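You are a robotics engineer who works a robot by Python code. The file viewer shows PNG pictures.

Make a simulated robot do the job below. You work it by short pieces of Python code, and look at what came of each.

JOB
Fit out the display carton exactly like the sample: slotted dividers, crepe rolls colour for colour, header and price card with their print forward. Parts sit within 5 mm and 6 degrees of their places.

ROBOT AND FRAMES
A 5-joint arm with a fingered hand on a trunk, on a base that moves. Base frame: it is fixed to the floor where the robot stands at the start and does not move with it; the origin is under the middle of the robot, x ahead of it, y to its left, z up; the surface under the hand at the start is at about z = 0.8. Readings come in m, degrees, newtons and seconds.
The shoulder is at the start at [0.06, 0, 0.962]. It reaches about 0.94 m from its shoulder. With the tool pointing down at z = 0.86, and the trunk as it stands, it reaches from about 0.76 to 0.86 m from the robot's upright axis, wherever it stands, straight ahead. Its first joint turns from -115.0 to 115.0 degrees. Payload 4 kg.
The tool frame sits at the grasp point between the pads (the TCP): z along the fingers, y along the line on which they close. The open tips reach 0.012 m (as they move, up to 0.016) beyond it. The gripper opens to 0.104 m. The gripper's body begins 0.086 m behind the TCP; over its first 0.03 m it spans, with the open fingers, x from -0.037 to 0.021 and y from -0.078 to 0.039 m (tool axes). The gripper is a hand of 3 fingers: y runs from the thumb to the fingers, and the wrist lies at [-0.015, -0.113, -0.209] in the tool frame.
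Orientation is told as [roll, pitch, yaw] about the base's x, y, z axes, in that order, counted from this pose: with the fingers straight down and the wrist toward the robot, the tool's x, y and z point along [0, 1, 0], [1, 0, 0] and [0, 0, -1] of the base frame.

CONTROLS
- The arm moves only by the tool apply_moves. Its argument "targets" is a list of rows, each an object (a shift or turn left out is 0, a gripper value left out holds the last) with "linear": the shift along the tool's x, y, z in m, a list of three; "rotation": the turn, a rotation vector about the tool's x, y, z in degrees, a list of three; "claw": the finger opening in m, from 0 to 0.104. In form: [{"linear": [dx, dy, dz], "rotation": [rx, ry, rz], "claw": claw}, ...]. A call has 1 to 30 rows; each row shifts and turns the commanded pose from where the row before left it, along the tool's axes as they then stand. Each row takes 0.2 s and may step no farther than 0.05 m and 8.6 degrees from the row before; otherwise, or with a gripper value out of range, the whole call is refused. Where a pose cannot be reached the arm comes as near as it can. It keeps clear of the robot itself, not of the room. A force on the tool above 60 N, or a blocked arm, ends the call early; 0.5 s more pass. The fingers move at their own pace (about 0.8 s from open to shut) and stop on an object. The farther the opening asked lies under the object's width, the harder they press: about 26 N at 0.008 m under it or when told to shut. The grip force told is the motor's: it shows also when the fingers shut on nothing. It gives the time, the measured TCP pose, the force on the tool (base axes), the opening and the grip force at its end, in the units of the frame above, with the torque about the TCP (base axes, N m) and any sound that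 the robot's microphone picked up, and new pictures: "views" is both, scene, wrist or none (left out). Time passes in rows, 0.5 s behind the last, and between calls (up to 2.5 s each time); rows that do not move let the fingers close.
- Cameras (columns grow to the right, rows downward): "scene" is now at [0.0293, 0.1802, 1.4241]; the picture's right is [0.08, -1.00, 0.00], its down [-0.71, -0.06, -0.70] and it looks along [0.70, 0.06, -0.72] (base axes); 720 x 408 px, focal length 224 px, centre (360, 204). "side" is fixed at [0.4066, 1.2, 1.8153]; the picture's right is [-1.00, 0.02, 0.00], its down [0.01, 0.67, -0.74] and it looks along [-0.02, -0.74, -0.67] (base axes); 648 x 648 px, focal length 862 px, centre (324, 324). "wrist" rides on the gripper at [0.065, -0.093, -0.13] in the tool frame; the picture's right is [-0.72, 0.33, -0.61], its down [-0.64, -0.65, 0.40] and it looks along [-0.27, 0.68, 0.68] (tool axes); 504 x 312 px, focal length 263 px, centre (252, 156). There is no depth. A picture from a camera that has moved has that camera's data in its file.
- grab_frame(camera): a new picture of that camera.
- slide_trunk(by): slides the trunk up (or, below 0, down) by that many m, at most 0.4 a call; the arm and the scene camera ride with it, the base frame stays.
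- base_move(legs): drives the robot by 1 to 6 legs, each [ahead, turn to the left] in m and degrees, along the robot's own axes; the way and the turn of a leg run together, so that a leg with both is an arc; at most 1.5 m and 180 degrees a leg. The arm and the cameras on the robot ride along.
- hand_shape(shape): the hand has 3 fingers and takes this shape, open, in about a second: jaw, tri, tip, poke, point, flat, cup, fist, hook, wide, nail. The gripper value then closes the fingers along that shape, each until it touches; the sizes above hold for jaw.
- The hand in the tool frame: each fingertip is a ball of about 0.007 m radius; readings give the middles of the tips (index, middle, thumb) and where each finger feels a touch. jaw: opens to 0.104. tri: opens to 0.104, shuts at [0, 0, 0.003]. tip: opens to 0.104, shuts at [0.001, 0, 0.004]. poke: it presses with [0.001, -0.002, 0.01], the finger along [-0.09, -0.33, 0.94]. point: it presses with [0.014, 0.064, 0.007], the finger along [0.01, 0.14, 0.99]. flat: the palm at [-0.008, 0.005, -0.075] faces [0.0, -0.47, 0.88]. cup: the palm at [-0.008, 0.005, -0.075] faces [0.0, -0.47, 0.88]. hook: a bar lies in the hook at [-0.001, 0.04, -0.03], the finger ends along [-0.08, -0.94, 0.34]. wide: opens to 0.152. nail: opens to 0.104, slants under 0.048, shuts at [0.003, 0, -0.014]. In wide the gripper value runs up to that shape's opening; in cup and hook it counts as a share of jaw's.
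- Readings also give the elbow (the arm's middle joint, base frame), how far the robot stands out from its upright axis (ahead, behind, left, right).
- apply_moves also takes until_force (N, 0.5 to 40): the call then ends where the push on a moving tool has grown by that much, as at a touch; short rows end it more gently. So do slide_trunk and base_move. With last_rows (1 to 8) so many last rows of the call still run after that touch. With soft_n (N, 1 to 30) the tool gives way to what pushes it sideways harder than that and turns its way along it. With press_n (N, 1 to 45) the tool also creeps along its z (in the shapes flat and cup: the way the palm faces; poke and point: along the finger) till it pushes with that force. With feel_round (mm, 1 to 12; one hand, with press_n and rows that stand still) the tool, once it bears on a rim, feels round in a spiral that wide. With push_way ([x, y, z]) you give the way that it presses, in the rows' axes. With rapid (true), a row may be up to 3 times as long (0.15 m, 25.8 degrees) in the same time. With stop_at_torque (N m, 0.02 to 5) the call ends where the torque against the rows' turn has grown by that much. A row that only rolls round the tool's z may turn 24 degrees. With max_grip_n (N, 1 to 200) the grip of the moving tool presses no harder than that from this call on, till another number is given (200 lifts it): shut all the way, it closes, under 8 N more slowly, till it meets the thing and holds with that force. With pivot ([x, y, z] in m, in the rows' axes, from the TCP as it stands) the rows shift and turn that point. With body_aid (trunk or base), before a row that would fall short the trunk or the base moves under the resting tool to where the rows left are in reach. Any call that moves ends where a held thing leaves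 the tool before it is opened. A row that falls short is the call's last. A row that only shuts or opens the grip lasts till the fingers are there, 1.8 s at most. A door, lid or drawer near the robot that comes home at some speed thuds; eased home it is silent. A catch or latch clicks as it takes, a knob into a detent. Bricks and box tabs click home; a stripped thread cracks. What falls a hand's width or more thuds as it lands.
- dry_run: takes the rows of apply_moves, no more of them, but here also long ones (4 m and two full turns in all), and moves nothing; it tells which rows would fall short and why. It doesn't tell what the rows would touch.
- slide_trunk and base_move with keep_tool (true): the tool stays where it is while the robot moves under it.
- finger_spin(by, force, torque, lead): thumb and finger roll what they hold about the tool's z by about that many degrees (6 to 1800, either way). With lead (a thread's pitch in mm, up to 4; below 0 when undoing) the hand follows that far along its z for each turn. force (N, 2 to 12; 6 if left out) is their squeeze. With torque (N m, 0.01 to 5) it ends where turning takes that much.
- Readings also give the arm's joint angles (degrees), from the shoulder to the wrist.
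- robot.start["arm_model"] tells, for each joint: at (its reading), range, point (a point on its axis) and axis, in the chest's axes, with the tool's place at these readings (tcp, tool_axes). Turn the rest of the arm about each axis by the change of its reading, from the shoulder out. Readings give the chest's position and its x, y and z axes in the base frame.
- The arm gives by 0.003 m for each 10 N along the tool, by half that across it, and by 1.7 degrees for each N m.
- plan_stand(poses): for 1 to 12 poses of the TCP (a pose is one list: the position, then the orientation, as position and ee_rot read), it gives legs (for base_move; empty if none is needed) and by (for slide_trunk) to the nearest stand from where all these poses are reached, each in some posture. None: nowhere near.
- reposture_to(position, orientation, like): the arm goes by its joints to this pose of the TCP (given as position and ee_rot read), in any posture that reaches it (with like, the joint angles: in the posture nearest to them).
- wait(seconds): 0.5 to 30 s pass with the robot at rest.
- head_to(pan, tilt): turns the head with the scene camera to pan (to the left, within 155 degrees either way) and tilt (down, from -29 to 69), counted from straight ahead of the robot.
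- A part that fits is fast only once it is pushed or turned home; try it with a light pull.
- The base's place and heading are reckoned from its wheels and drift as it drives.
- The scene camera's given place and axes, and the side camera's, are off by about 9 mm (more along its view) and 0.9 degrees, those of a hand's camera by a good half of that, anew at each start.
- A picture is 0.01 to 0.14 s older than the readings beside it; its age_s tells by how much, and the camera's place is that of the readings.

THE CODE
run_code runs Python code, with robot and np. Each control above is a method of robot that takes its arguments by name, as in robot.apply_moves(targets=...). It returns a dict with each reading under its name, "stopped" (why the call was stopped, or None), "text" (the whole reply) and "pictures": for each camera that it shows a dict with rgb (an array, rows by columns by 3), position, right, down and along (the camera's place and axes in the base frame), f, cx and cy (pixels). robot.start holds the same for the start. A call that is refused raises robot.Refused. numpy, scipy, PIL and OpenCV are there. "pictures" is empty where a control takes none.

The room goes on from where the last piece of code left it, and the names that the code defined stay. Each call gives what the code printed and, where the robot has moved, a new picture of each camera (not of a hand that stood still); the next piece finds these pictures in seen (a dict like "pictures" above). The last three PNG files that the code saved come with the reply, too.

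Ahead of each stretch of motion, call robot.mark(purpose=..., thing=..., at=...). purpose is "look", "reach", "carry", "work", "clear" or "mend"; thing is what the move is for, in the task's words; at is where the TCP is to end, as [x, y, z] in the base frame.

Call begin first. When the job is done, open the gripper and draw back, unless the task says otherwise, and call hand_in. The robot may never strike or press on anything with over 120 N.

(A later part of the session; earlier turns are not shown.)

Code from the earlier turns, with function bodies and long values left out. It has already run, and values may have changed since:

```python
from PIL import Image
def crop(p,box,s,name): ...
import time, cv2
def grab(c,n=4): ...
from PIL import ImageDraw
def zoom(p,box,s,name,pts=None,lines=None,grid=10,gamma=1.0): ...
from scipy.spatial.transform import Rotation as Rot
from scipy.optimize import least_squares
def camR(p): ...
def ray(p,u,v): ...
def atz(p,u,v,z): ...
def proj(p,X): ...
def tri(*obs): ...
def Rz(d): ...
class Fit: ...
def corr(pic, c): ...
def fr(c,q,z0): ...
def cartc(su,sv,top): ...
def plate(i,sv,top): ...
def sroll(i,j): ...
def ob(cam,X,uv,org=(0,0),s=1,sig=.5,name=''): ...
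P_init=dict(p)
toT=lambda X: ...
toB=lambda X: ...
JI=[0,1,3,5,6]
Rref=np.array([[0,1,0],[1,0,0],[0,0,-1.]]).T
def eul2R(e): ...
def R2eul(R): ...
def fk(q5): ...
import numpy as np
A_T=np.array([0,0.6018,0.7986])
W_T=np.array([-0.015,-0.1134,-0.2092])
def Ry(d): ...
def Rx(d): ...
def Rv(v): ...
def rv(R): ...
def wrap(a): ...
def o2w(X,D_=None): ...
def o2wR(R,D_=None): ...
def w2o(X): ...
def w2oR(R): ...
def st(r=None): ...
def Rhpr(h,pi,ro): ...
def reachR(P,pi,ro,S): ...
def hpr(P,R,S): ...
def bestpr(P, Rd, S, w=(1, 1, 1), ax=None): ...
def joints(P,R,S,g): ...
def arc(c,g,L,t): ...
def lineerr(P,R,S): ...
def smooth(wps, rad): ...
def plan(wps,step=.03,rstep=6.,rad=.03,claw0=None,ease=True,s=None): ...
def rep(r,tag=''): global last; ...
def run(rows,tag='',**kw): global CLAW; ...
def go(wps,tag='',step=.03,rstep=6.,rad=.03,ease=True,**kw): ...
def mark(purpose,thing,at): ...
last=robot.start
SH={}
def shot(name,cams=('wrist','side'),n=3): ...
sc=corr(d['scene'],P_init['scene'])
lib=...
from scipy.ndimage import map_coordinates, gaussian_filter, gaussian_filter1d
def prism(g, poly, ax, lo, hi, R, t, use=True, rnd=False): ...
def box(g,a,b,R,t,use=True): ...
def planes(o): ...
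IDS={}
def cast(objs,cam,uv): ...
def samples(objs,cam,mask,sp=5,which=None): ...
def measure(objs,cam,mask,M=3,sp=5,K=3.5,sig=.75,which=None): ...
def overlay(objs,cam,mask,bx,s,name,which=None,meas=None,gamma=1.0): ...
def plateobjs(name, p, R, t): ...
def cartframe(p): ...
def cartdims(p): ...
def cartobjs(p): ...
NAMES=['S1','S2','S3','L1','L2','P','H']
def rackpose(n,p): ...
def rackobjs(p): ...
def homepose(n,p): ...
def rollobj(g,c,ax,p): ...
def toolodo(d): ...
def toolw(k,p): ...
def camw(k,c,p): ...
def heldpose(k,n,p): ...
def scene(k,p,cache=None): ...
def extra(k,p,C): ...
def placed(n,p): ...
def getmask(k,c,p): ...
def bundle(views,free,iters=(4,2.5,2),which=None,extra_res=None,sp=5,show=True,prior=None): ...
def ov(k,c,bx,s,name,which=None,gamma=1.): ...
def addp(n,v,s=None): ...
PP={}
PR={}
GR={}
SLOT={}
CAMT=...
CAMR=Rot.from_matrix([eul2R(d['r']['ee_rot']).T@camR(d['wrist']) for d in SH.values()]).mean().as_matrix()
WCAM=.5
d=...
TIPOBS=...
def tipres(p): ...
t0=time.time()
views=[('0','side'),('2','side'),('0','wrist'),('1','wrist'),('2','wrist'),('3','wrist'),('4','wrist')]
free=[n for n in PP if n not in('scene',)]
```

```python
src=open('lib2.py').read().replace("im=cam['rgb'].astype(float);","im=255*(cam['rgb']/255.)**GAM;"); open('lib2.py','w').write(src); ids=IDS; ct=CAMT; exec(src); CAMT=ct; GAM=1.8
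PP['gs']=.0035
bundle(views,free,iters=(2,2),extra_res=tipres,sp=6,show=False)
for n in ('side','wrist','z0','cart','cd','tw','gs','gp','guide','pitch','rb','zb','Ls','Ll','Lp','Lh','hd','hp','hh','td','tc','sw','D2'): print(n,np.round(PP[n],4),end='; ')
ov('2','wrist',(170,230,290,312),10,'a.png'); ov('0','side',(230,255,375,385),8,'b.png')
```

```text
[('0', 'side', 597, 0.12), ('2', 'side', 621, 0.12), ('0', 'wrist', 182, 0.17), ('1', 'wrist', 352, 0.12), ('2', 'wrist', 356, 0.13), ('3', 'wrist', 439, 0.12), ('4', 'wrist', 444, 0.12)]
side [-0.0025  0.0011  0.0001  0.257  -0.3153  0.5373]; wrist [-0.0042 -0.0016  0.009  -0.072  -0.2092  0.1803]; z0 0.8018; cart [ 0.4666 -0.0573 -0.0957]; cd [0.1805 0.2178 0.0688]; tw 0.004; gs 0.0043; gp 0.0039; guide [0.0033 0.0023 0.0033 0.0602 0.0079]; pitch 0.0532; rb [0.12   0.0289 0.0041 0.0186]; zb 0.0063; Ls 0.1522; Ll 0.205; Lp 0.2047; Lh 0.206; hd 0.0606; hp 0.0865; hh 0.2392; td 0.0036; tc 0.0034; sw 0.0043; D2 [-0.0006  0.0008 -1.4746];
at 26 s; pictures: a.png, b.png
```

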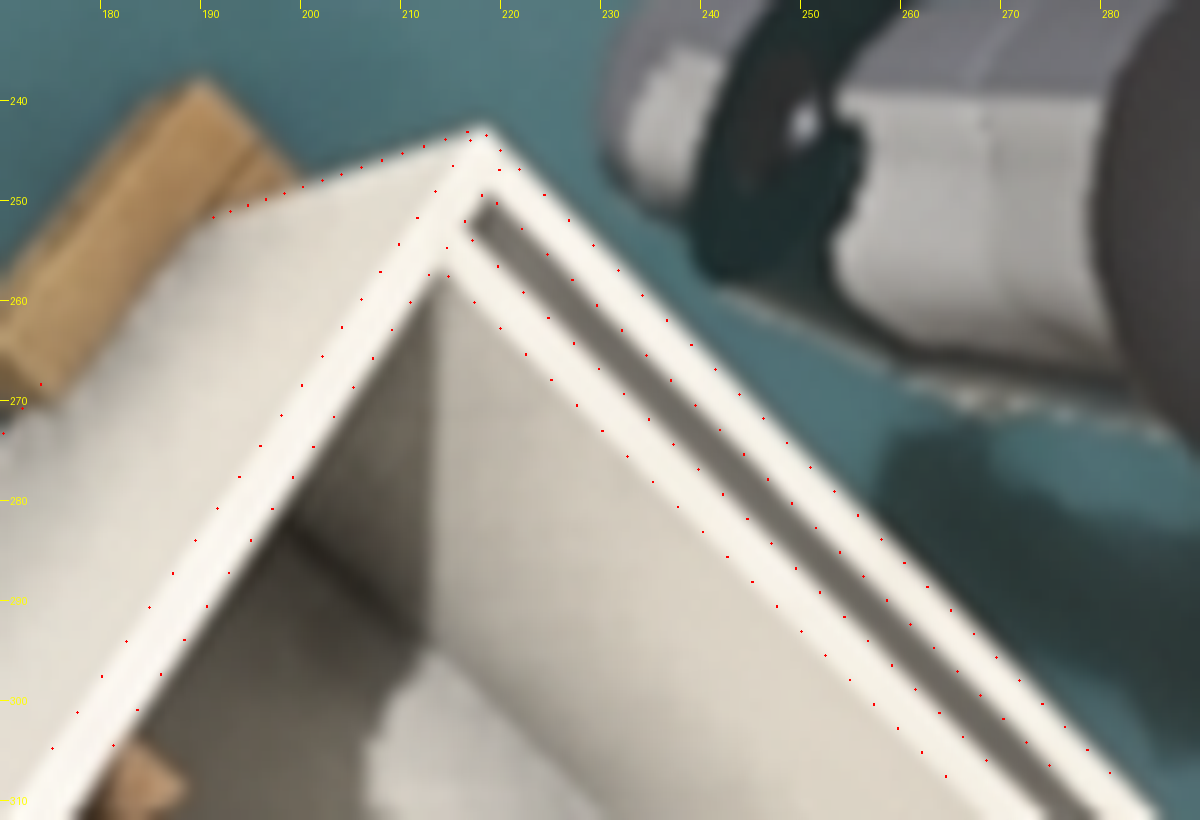

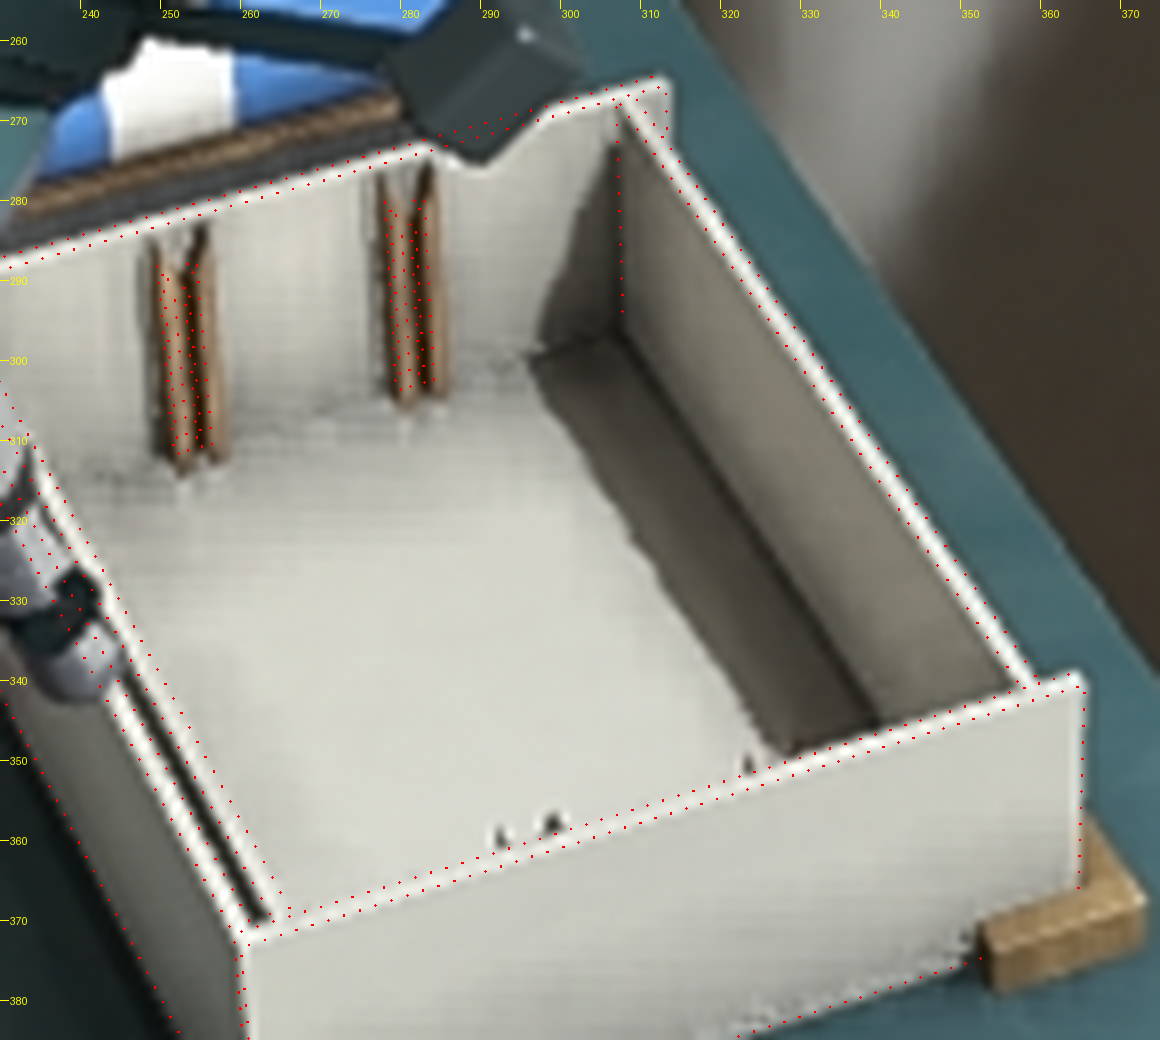

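```python
cs,cw=camw('2','side',PP),camw('2','wrist',PP); P,R=toolw('2',PP)
for n,a,b in [('iMCP',(298,615),(355,125)),('iPIP',(293,778),(293,146)),('iDIP',(328,825),(267,173)),('mPIP',(205,745),(322,167)),('mDIP',(262,808),(289,189)),('tIP',(492,705),(248,244)),('tMCP',(516,595),(303,257))]:
    X,e=tri((cs,a[0]/6+210,a[1]/6+200),(cw,*b)); print(n,(X-P)@R,e)
def profile(cam,O,d1,d2,r1,r2,n=41):
    a=np.linspace(*r1,n); b=np.linspace(*r2,30); X=np.array(O)+a[:,None,None]*np.array(d1)+b[None,:,None]*np.array(d2); q=proj(cam,X)-.5
    return a,map_coordinates(cam['rgb'].astype(float).mean(2),[q[...,1],q[...,0]],order=3).mean(1)
import matplotlib; matplotlib.use('Agg'); import matplotlib.pyplot as plt
Rc,tc=cartframe(PP); fig,ax=plt.subplots(1,2,figsize=(13,4))
for k,c,r2 in (('2','wrist',(.07,.1)),('1','wrist',(.07,.1)),('2','side',(.05,.095))):
    a,y=profile(camw(k,c,PP),tc+[0,0,PP['cd'][2]],Rc[:,0],Rc[:,1],(.072,.096),r2,97); ax[0].plot(a*1e3,y,label=k+c)
    a,y=profile(camw(k,c,PP),tc+[0,0,PP['cd'][2]],Rc[:,1],Rc[:,0],(.098,.116),(.045,.075),97); ax[1].plot(a*1e3,y)
for a in ax: a.grid(); a.xaxis.set_major_locator(plt.MultipleLocator(2))
ax[0].legend(); plt.tight_layout(); plt.savefig('a.png',dpi=80); plt.close()
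zoom(SH['4']['side'],(270,330,390,470),7,'b.png')
```

```text
iMCP [ 0.0055  0.026  -0.072 ] [0.0011, 0.0011]
iPIP [ 0.0105  0.0335 -0.0304] [0.0003, 0.0003]
iDIP [ 0.008   0.0238 -0.0081] [0.0001, 0.0001]
mPIP [-0.0171  0.0427 -0.0264] [0.0018, 0.0018]
mDIP [-0.014   0.0308 -0.0021] [0.0017, 0.0017]
tIP [ 0.0038 -0.0269 -0.0156] [0.0025, 0.0025]
tMCP [-0.001  -0.0356 -0.0461] [0.0005, 0.0005]
Traceback (most recent call last):
  File "code14", line 8, in <module>
    import matplotlib; matplotlib.use('Agg'); import matplotlib.pyplot as plt
    ^^^^^^^^^^^^^^^^^
ModuleNotFoundError: No module named 'matplotlib'
at 26 s; pictures: none, as the robot has not moved
```

```python
def profile(cam,O,d1,d2,r1,r2,n=41):
    a=np.linspace(*r1,n); b=np.linspace(*r2,30); X=np.array(O)+a[:,None,None]*np.array(d1)+b[None,:,None]*np.array(d2); q=proj(cam,X)-.5
    return a,map_coordinates(cam['rgb'].astype(float).mean(2),[q[...,1],q[...,0]],order=3).mean(1)
Rc,tc=cartframe(PP)
a,y=profile(camw('2','wrist',PP),tc+[0,0,PP['cd'][2]],Rc[:,0],Rc[:,1],(.076,.093),(.07,.1),35); print([(round(x*1e3,1),int(v)) for x,v in zip(a.tolist(),y)])
a,y=profile(camw('2','wrist',PP),tc+[0,0,PP['cd'][2]],Rc[:,1],Rc[:,0],(.102,.112),(.05,.075),21); print([(round(x*1e3,1),int(v)) for x,v in zip(a.tolist(),y)])
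def toolgrid(k,c,x,bx,s,name):
    cam=camw(k,c,PP); P,R=toolw(k,PP); L=[]
    for y in np.arange(-.05,.061,.01): L.append((proj(cam,P+R@[x,y,-.09]),proj(cam,P+R@[x,y,.01]),(255,0,0) if abs(y)<1e-6 or abs(y-.04)<1e-6 else (0,255,255)))
    for z in np.arange(-.09,.011,.01): L.append((proj(cam,P+R@[x,-.05,z]),proj(cam,P+R@[x,.06,z]),(255,0,0) if abs(z)<1e-6 else (0,255,255)))
    zoom(cam,bx,s,name,lines=L,gamma=.75)
toolgrid('2','side',-.014,(228,270,308,355),11,'a.png'); toolgrid('3','side',-.014,(280,380,380,470),10,'b.png')
zoom(SH['3']['wrist'],(225,100,385,280),6,'c.png',gamma=.7)
```

```text
[(76.0, 192), (76.5, 192), (77.0, 195), (77.5, 204), (78.0, 219), (78.5, 233), (79.0, 238), (79.5, 239), (80.0, 239), (80.5, 240), (81.0, 236), (81.5, 222), (82.0, 193), (82.5, 158), (83.0, 128), (83.5, 112), (84.0, 108), (84.5, 107), (85.0, 108), (85.5, 121), (86.0, 150), (86.5, 188), (87.0, 219), (87.5, 237), (88.0, 242), (88.5, 243), (89.0, 242), (89.5, 237), (90.0, 220), (90.5, 190), (91.0, 153), (91.5, 121), (92.0, 103), (92.5, 98), (93.0, 99)]
[(102.0, 82), (102.5, 78), (103.0, 77), (103.5, 90), (104.0, 125), (104.5, 173), (105.0, 215), (105.5, 238), (106.0, 244), (106.5, 243), (107.0, 242), (107.5, 243), (108.0, 243), (108.5, 239), (109.0, 231), (109.5, 223), (110.0, 219), (110.5, 218), (111.0, 219), (111.5, 219), (112.0, 219)]
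at 26 s; pictures: a.png, b.png, c.png
```

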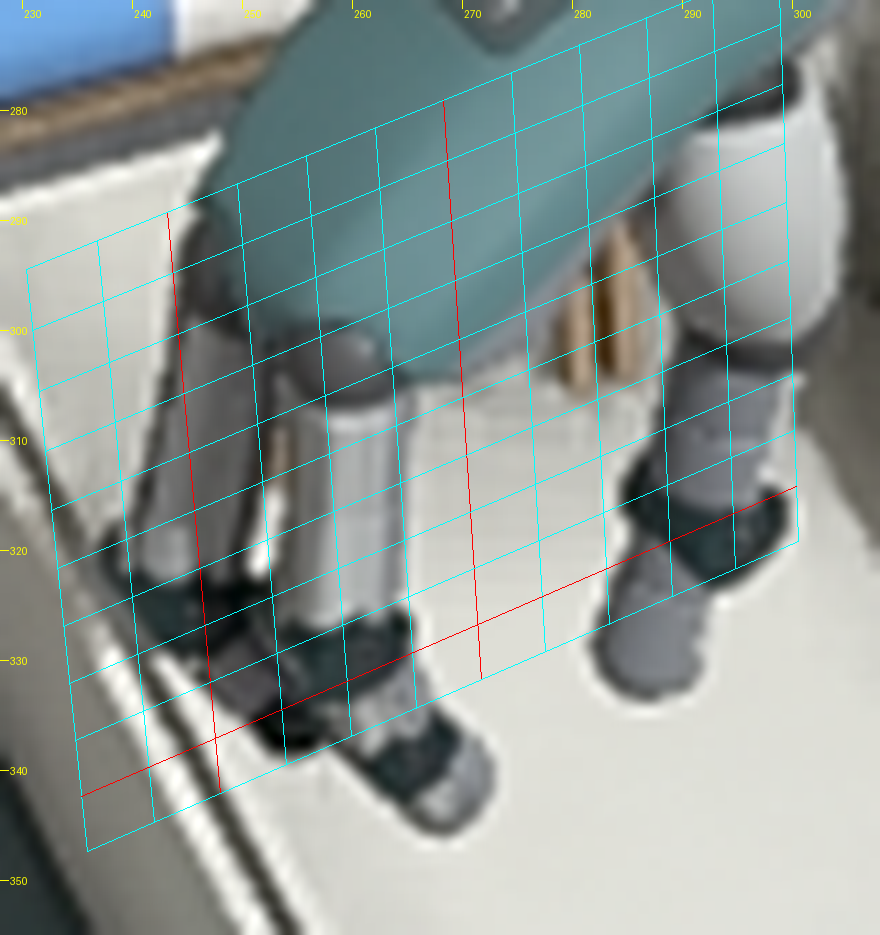

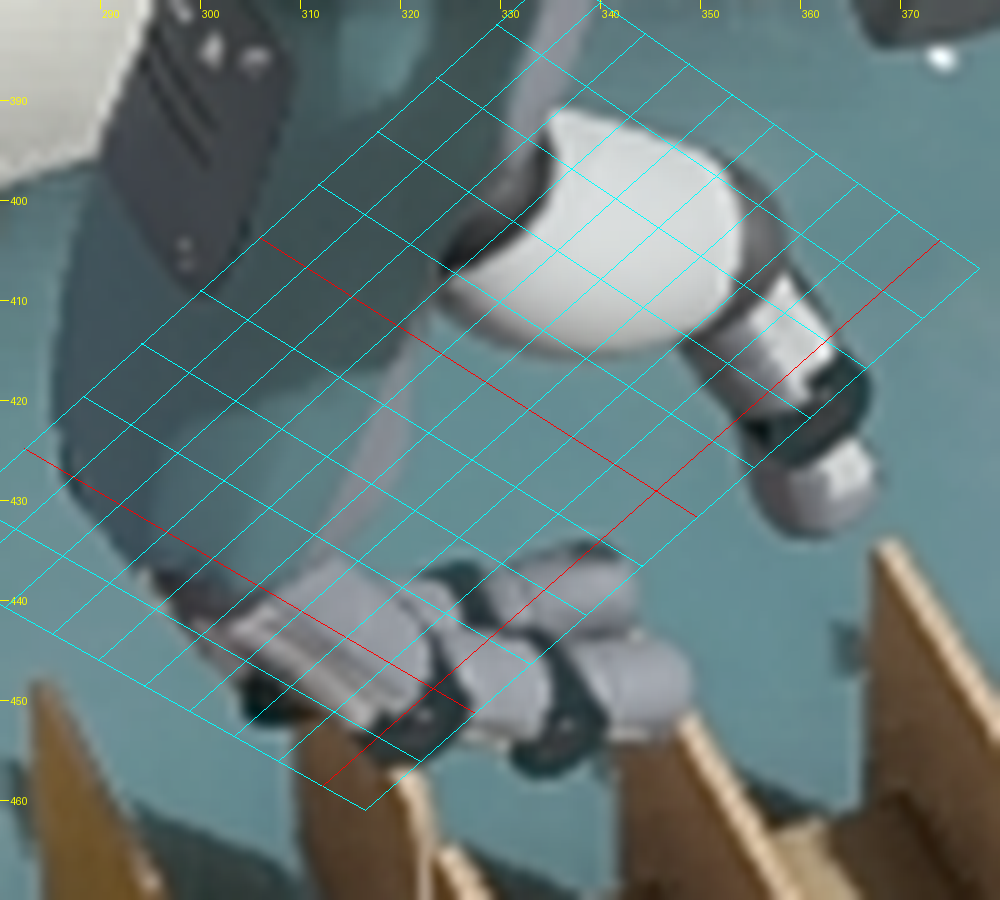

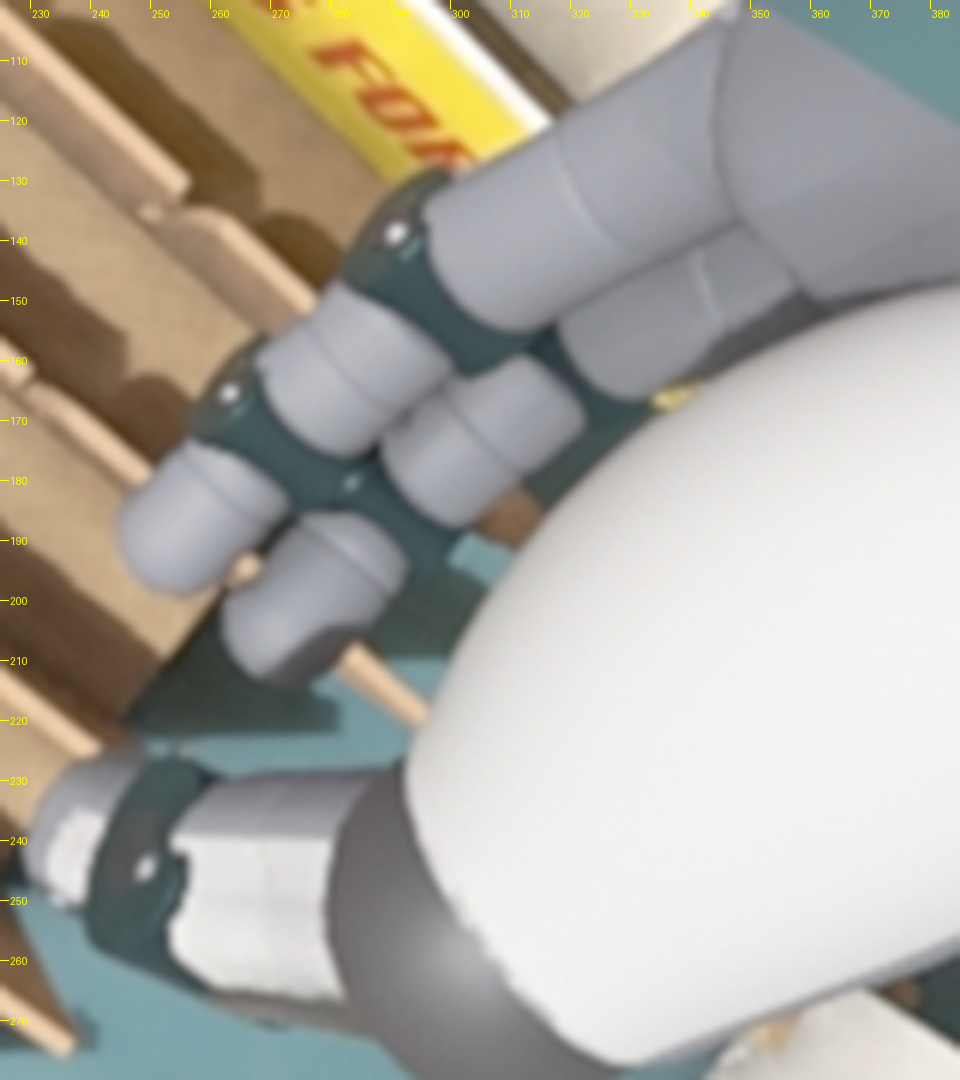

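```python
PP['tw']=.004; PR['tw']=(.004,.00005); PP['gs']=.0043; PR['gs']=(.0043,.0001); PP['gp']=.0043; PR['gp']=(.0045,.001)
D=PP['D2'].copy(); STAND=2; STATE={n:'rack' for n in NAMES}
def snap(k,cams=('wrist','side'),n=3,gk=None):
    d=shot(k,cams,n); d['stand']=STAND; d['state']=dict(STATE); addp('e'+k,np.zeros(6),[.0006]*3+[.08]*3)
    if gk: d['gk']=gk
    return d
def platetarget(Rp,tp,yoff,z,lean=-2.,S=None):
    # tool pose pinching a plate: exact in yaw and lean, free about the plate's normal
    s=st(); S=s['S'] if S is None else S; P=tp+Rp@[0,yoff,z]; Rd=Rp@Ry(lean)@Rref
    Rn=Rd
    for i in range(4):
        pi,ro,e=bestpr(P,Rn,S,w=(.02,1,1),ax=Rp); Rn=Rv(Rp[:,0]*e[0])@Rn
    return P,pi,ro,rv(Rp.T@reachR(P,pi,ro,S)@Rd.T@Rp)
Rp,tp=rackpose('L1',PP); P,pi,ro,e=platetarget(Rp,tp,.029,PP['hd']-.006); print(P,pi,ro,e)
mark('reach','long slotted divider',P)
go([[*(P+[0,0,.045]),pi,ro,.012],[*(P+[0,0,.024])]],'above L1',step=.025)
snap('5')
bundle([('5','wrist')],['e5'],iters=(3,2),prior={'e5':(np.zeros(6),np.array([.003]*3+[.2]*3))})
Pw,Rw=toolw('5',PP); print('tool in plate frame',(Pw-tp)@Rp, last['fingertips'])
ov('5','wrist',(60,0,360,312),4,'a.png')
```

```text
[0.538  0.3318 0.8627] -2.1233115352169505 4.4030138361653615 [ 2.7765 -0.      0.    ]
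above L1 t 28.3 p [0.5378 0.3317 0.8882] hpr [ 3.1 -1.9  4.4] F [ 0.2 -0.3  0.1] T [0.01 0.01 0.01] w 0.0145 gf 0.0 | stop: None
    ["joints allow a turn about the tool's z of: [0.0, 0.0]"]
e5 [ 0.0009  0.0003  0.     -0.0523  0.0877  0.0114] +- [0.0001 0.0001 0.0002 0.1265 0.1112 0.0688]
[('5', 'wrist', 302, 0.19)]
tool in plate frame [-0.0002  0.0297  0.0798] [[0.0052, 0.0129, 0.0043], [-0.0108, 0.0133, 0.0033], [0.0005, -0.0145, 0.0016]]
at 28 s; pictures: scene, wrist, side, a.png
```

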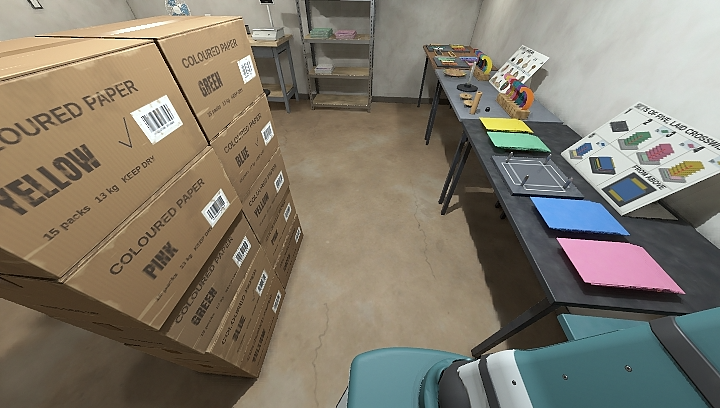

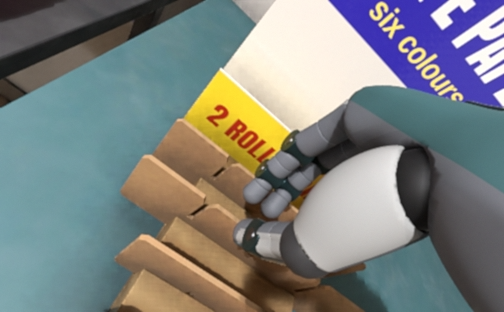

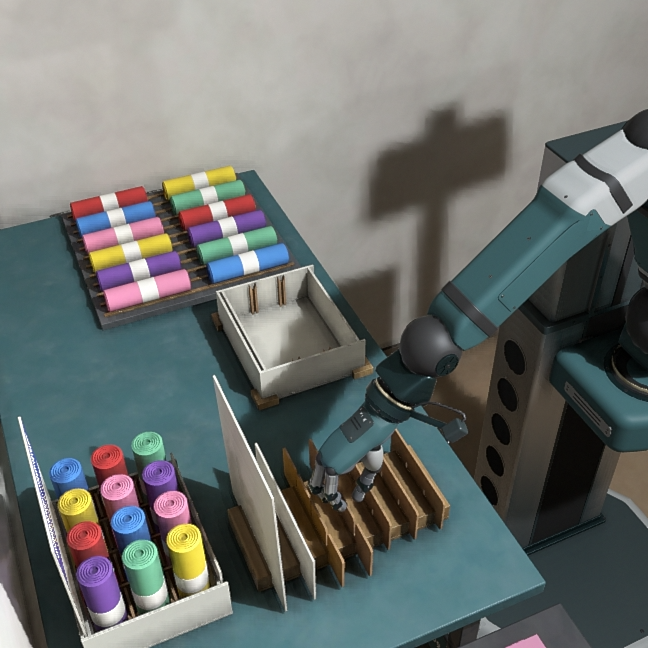

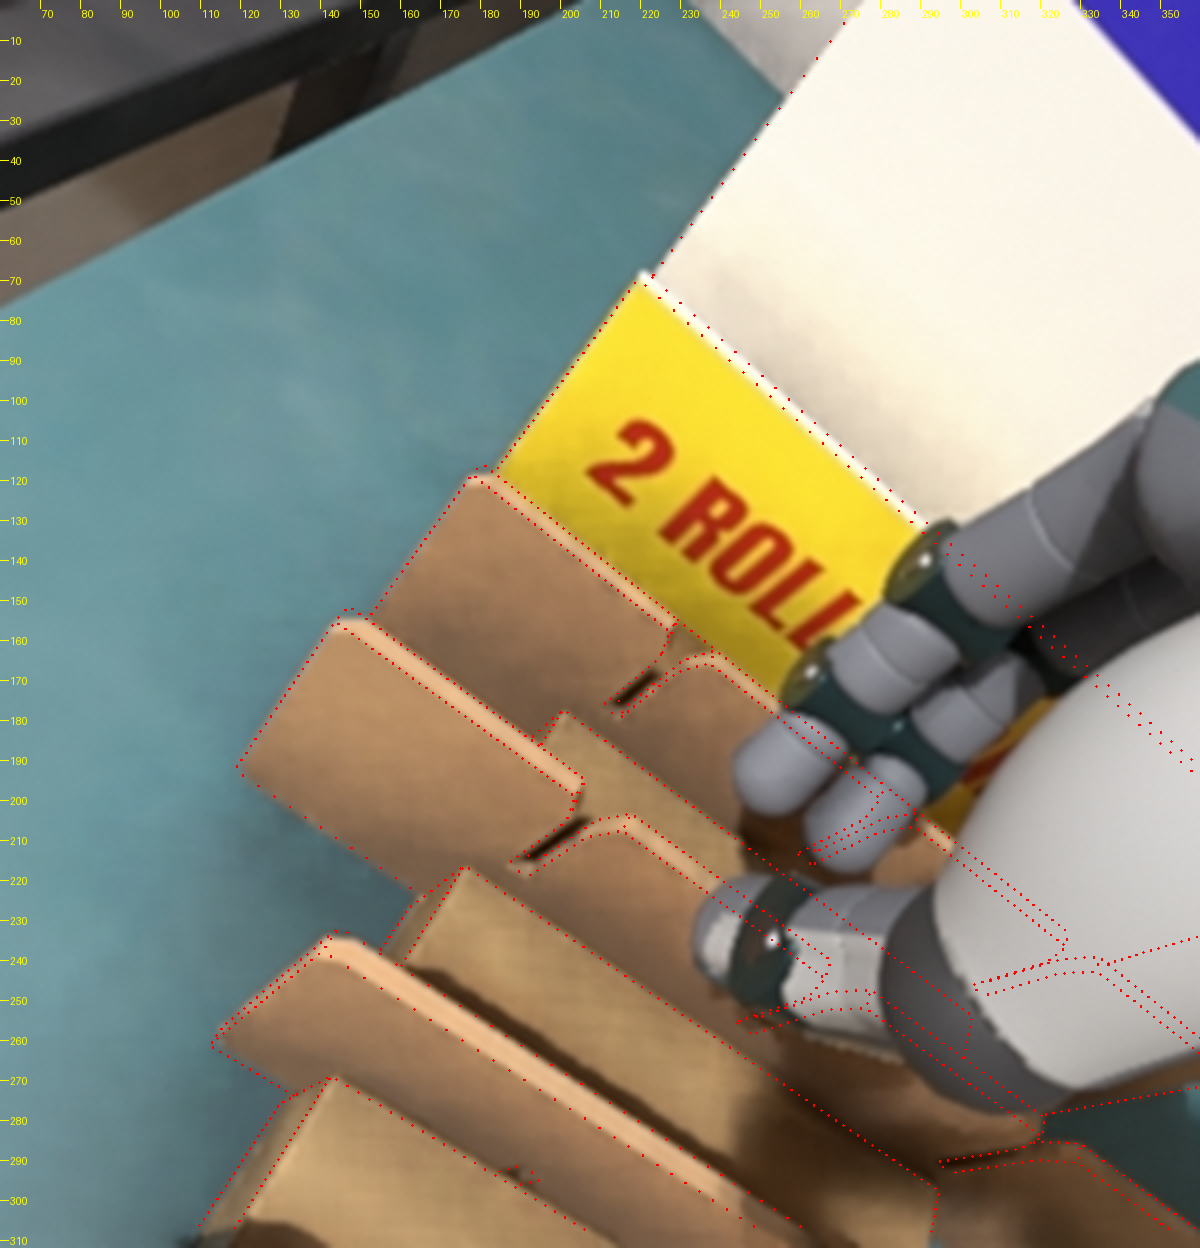

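```python
def vst(k):
    # state as seen by the cameras; the shoulder is put exactly into the arm's plane
    s=st(); P,R=toolw(k,PP); d=SH[k]; D_=PP['D%s'%d['stand']]
    ca=np.array(d['r']['chest axes']); S=o2w(np.array(d['r']['chest position'])+.06*ca[0],D_)
    a=R@A_T; hn=np.hypot(*a[:2])
    if hn>.3: S=S-np.r_[np.array([-a[1],a[0]])/hn*lineerr(P,R,S),0]
    return dict(s,p=P,R=R,S=S)
def rel(d,R=None,n=1,claw=None):
    R=st()['R'] if R is None else R
    return [dict(linear=[float(x) for x in R.T@np.array(d)/n],**({} if claw is None else {'claw':claw})) for i in range(n)]
Pw,Rw=toolw('5',PP)
run(rel([0.0003,0,P[2]-Pw[2]],Rw,3),'down',until_force=4)
if not last['stopped']:
    run([dict(claw=0.0)],'shut',max_grip_n=14); print(last['fingertips'])
    snap('6')
```

```text
down t 29.7 p [0.5378 0.332  0.8625] hpr [ 3.2 -2.   4.5] F [0.  0.  0.2] T [-0.03 -0.01 -0.01] w 0.0147 gf 0.1 | stop: None
    ["joints allow a turn about the tool's z of: [0.0, 0.0]"]
shut t 31.2 p [0.5377 0.332  0.8624] hpr [ 3.2 -2.   4.4] F [ 0.7 -0.2  0.1] T [ 0.02 -0.04  0.01] w 0.0023 gf 13.3 | stop: None
    ['mean force: [0.43, 0.0, -0.05]', 'touch: [[0.0045, 0.0001, 0.0031], [-0.0108, 0.0005, 0.0032], [0.0001, -0.0028, 0.0027]]', "joints allow a turn about the tool's z of: [0.0, 0.0]"]
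[[0.0049, 0.0054, 0.0027], [-0.0112, 0.005, 0.003], [-0.0006, -0.0081, 0.0023]]
at 31 s; pictures: scene, wrist, side
```

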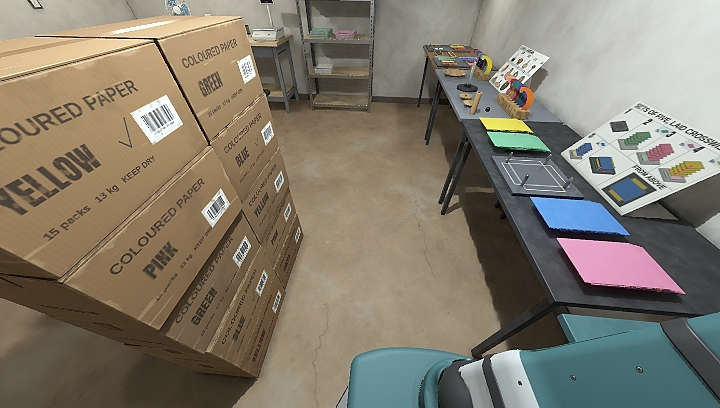

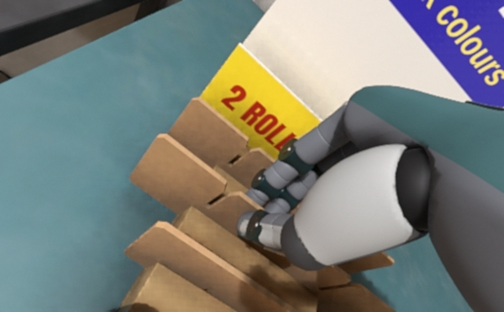

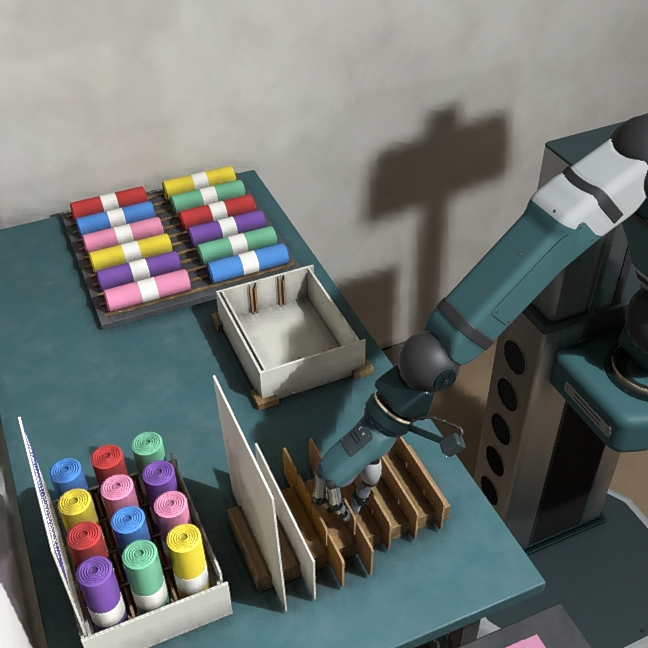

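```python
def setgrip(n,k,pose):
    P,R=toolw(k,PP); GR[n]=(R.T@pose[0],R.T@(pose[1]-P)); addp('g'+n,np.zeros(6),[.003]*3+[3]*3)
bundle([('6','wrist')],['e6'],iters=(2,),prior={'e6':(np.zeros(6),np.array([.002]*3+[.15]*3))},which=('B','S','P','H','L2'),show=False)
setgrip('L1','6',rackpose('L1',PP)); SLOT.update(L1=1,L2=-1,P=0,H=0)
Rh,th=homepose('L1',PP); mark('carry','long slotted divider',th+Rh@[0,.029,.055])
s=st(); p0=s['p']
go([[*(p0+[0,0,.075])],[.495,p0[1],p0[2]+.09]],'lift',step=.018,rad=.012)
STATE['L1']='held'; snap('7'); print(last['fingertips'])
bundle([('7','wrist'),('7','side')],['e7','gL1'],iters=(5,3,2),prior={'e7':(np.zeros(6),np.array([.002]*3+[.15]*3))})
Rp,tp=heldpose('7','L1',PP); print(tp,rv(Rp))
ov('7','wrist',(60,60,400,312),4,'a.png',which='L1'); ov('7','side',(300,380,430,540),6,'b.png',which='L1')
```

```text
[('6', 'wrist', 200, 0.16)]
lift t 33.3 p [0.4956 0.3318 0.952 ] hpr [ 3.5 -2.1  4.7] F [-0.1 -0.3  0.4] T [-0.02  0.01 -0.04] w 0.0021 gf 13.9 | stop: None
    ['touch: [[0.0046, 0.0, 0.0035], [-0.0099, -0.0001, 0.0027], [0.0006, -0.0028, 0.0019]]', "joints allow a turn about the tool's z of: [0.0, 0.0]"]
[[0.0049, 0.0054, 0.0027], [-0.0101, 0.0042, 0.0023], [-0.0006, -0.0081, 0.0023]]
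e7 [-0.0002 -0.0005  0.002  -0.2092 -0.0553 -0.067 ] +- [0.0001 0.0002 0.0003 0.0995 0.1045 0.0636]
gL1 [-0.0021  0.0015 -0.0007  1.6359  2.1738  0.6806] +- [0.0003 0.0003 0.0005 0.3379 0.1979 0.2076]
[('7', 'wrist', 414, 0.26), ('7', 'side', 748, 0.14)]
[0.4932 0.303  0.8989] [1.4979 1.7979 0.3831]
at 33 s; pictures: scene, wrist, side, a.png, b.png
```

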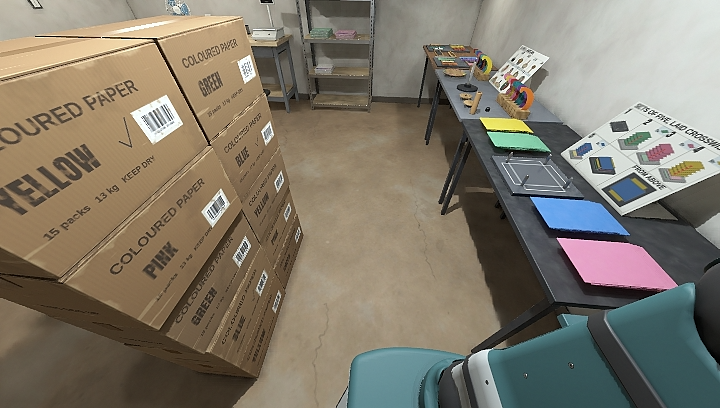

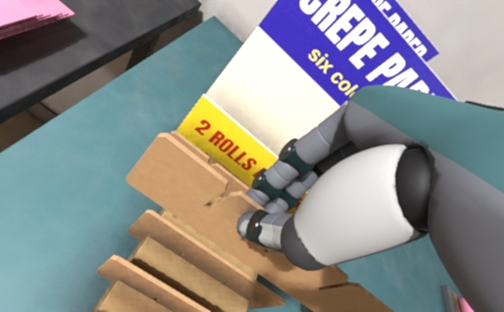

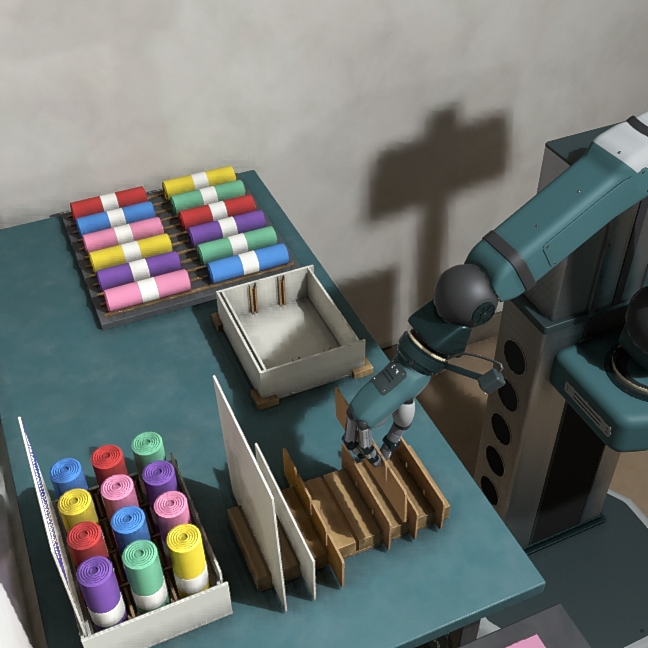

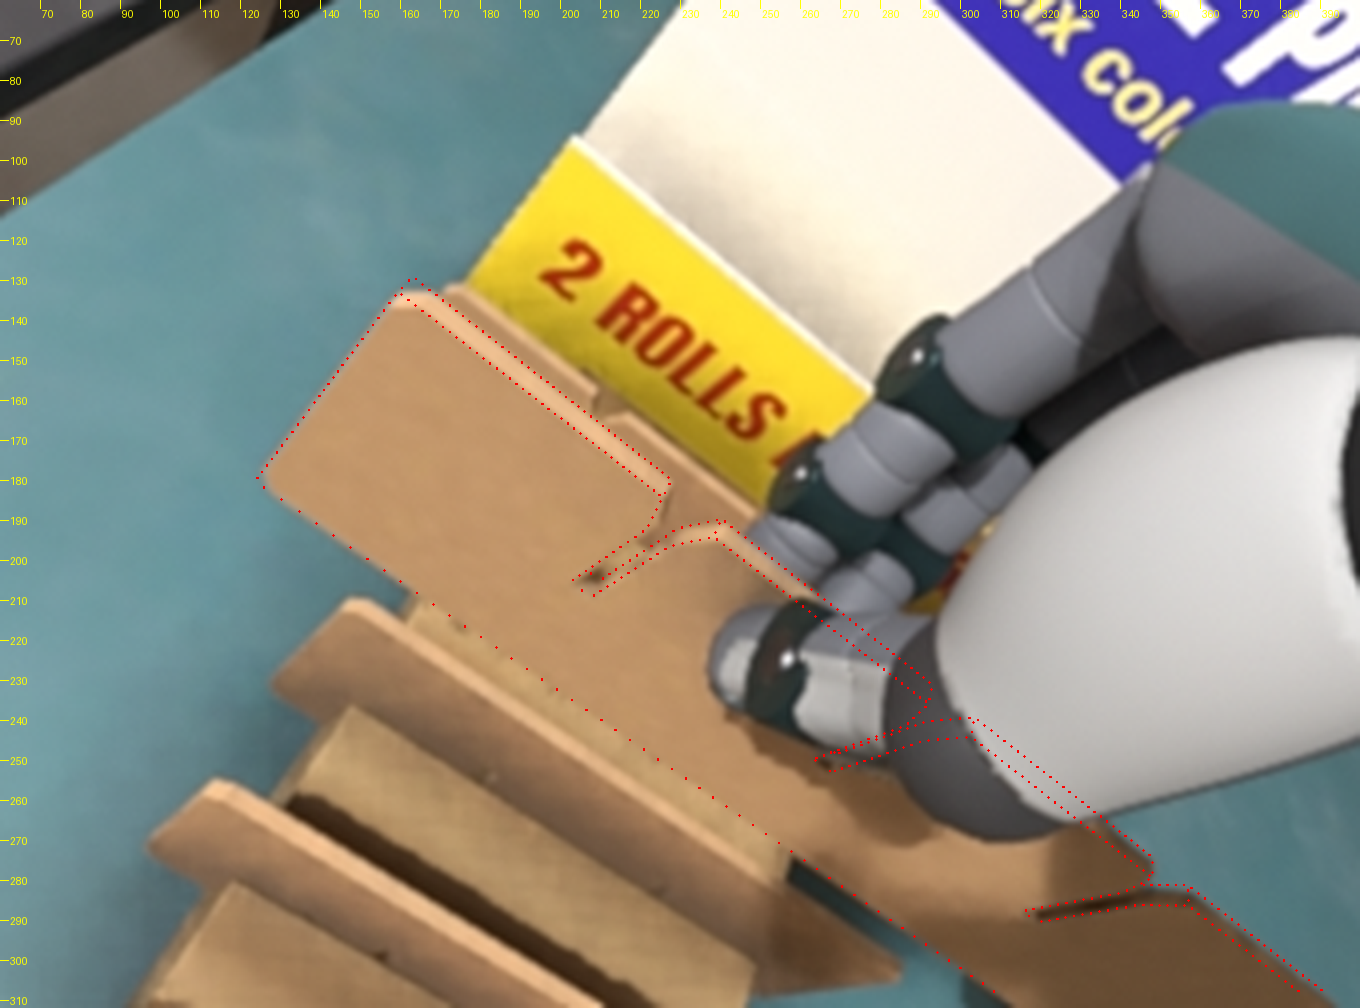

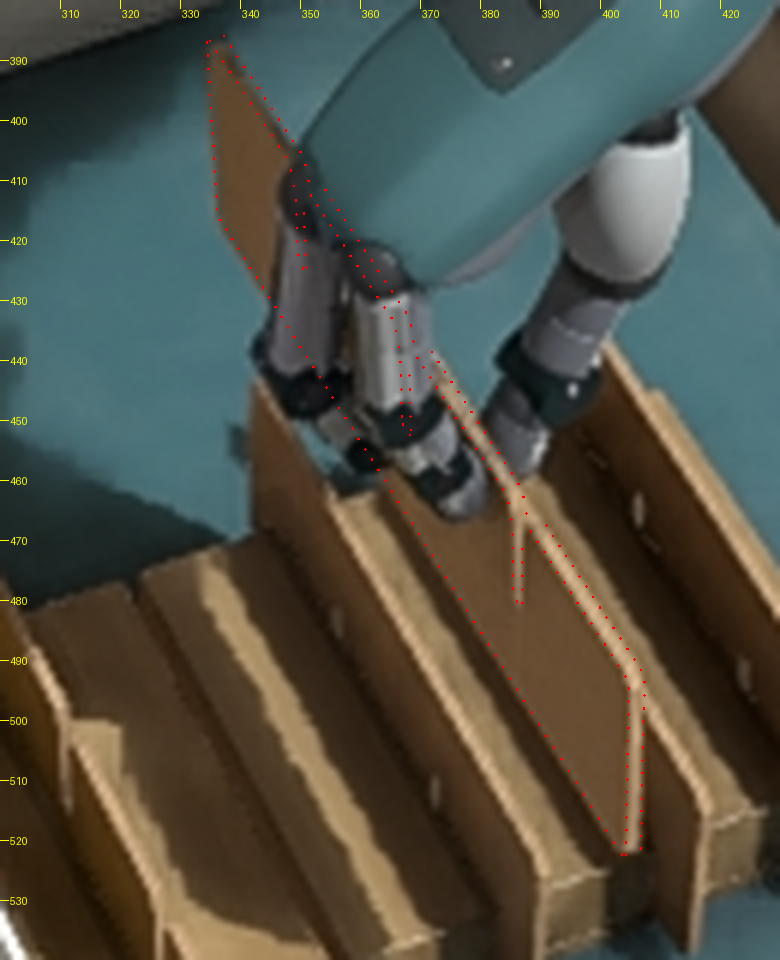

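```python
def grel(n,k=None):
    g=PP['g'+(SH[k].get('gk',n) if k else n)]; R0_,t0=GR[n]; return R0_@Rv(g[3:]),t0+R0_@g[:3]
def toolfor(n,Rp,tp,k=None):
    Rg,tg=grel(n,k); R=Rp@Rg.T; return tp-R@tg,R
def legfor(P,R,turn=0.,L0=0.):
    s=st(); f=lambda L:lineerr(P,R,(lambda c,g:c+Rz(g)@[.06,0,0])(*arc(s['c'],s['g'],L[0],turn)))
    L=least_squares(f,[L0]).x[0]; c,g=arc(s['c'],s['g'],L,turn); S=c+Rz(g)@[.06,0,0]
    print('leg',round(L,4),turn,'-> base',c,round(g,1),'joints',joints(P,R,S,g).round(2)); return [float(L),float(turn)]
def drive(legs,tag='drive',**kw):
    global STAND
    r=rep(robot.base_move(legs=legs,**kw),tag); STAND+=1; addp('D%d'%STAND,D.copy(),[.01,.01,1.]); print('   base',st()['c'],round(st()['g'],2)); return r
Rh,th=homepose('L1',PP); P,R=toolfor('L1',Rh,th); print(P,st()['g'])
leg=legfor(P,R)
drive([leg]); snap('8',gk='L1b'); addp('gL1b',PP['gL1'],[.002]*3+[3]*3)
ov('8','wrist',(0,0,504,312),3,'a.png'); ov('8','side',(200,220,390,410),6,'b.png')
```

```text
[ 0.4938 -0.0274  0.8599] 90.48871394511052
leg -0.3331 0.0 -> base [ 0.     -0.1089  0.9623] 90.5 joints [ 89.86   9.7  126.44   2.99   1.81   0.38]
drive t 35.5 p [ 0.498  -0.0047  0.9518] hpr [ 3.3 -1.9  4.7] F [-0.2 -0.8 -0.6] T [-0.02 -0.04  0.01] w 0.0021 gf 13.6 | stop: None
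    ['touch: [[0.0054, 0.0001, 0.0033], [-0.0111, -0.0005, 0.0025], [0.0004, -0.0024, 0.0011]]']
   base [-0.     -0.1107  0.9614] 90.32
at 36 s; pictures: scene, wrist, side, a.png, b.png
```

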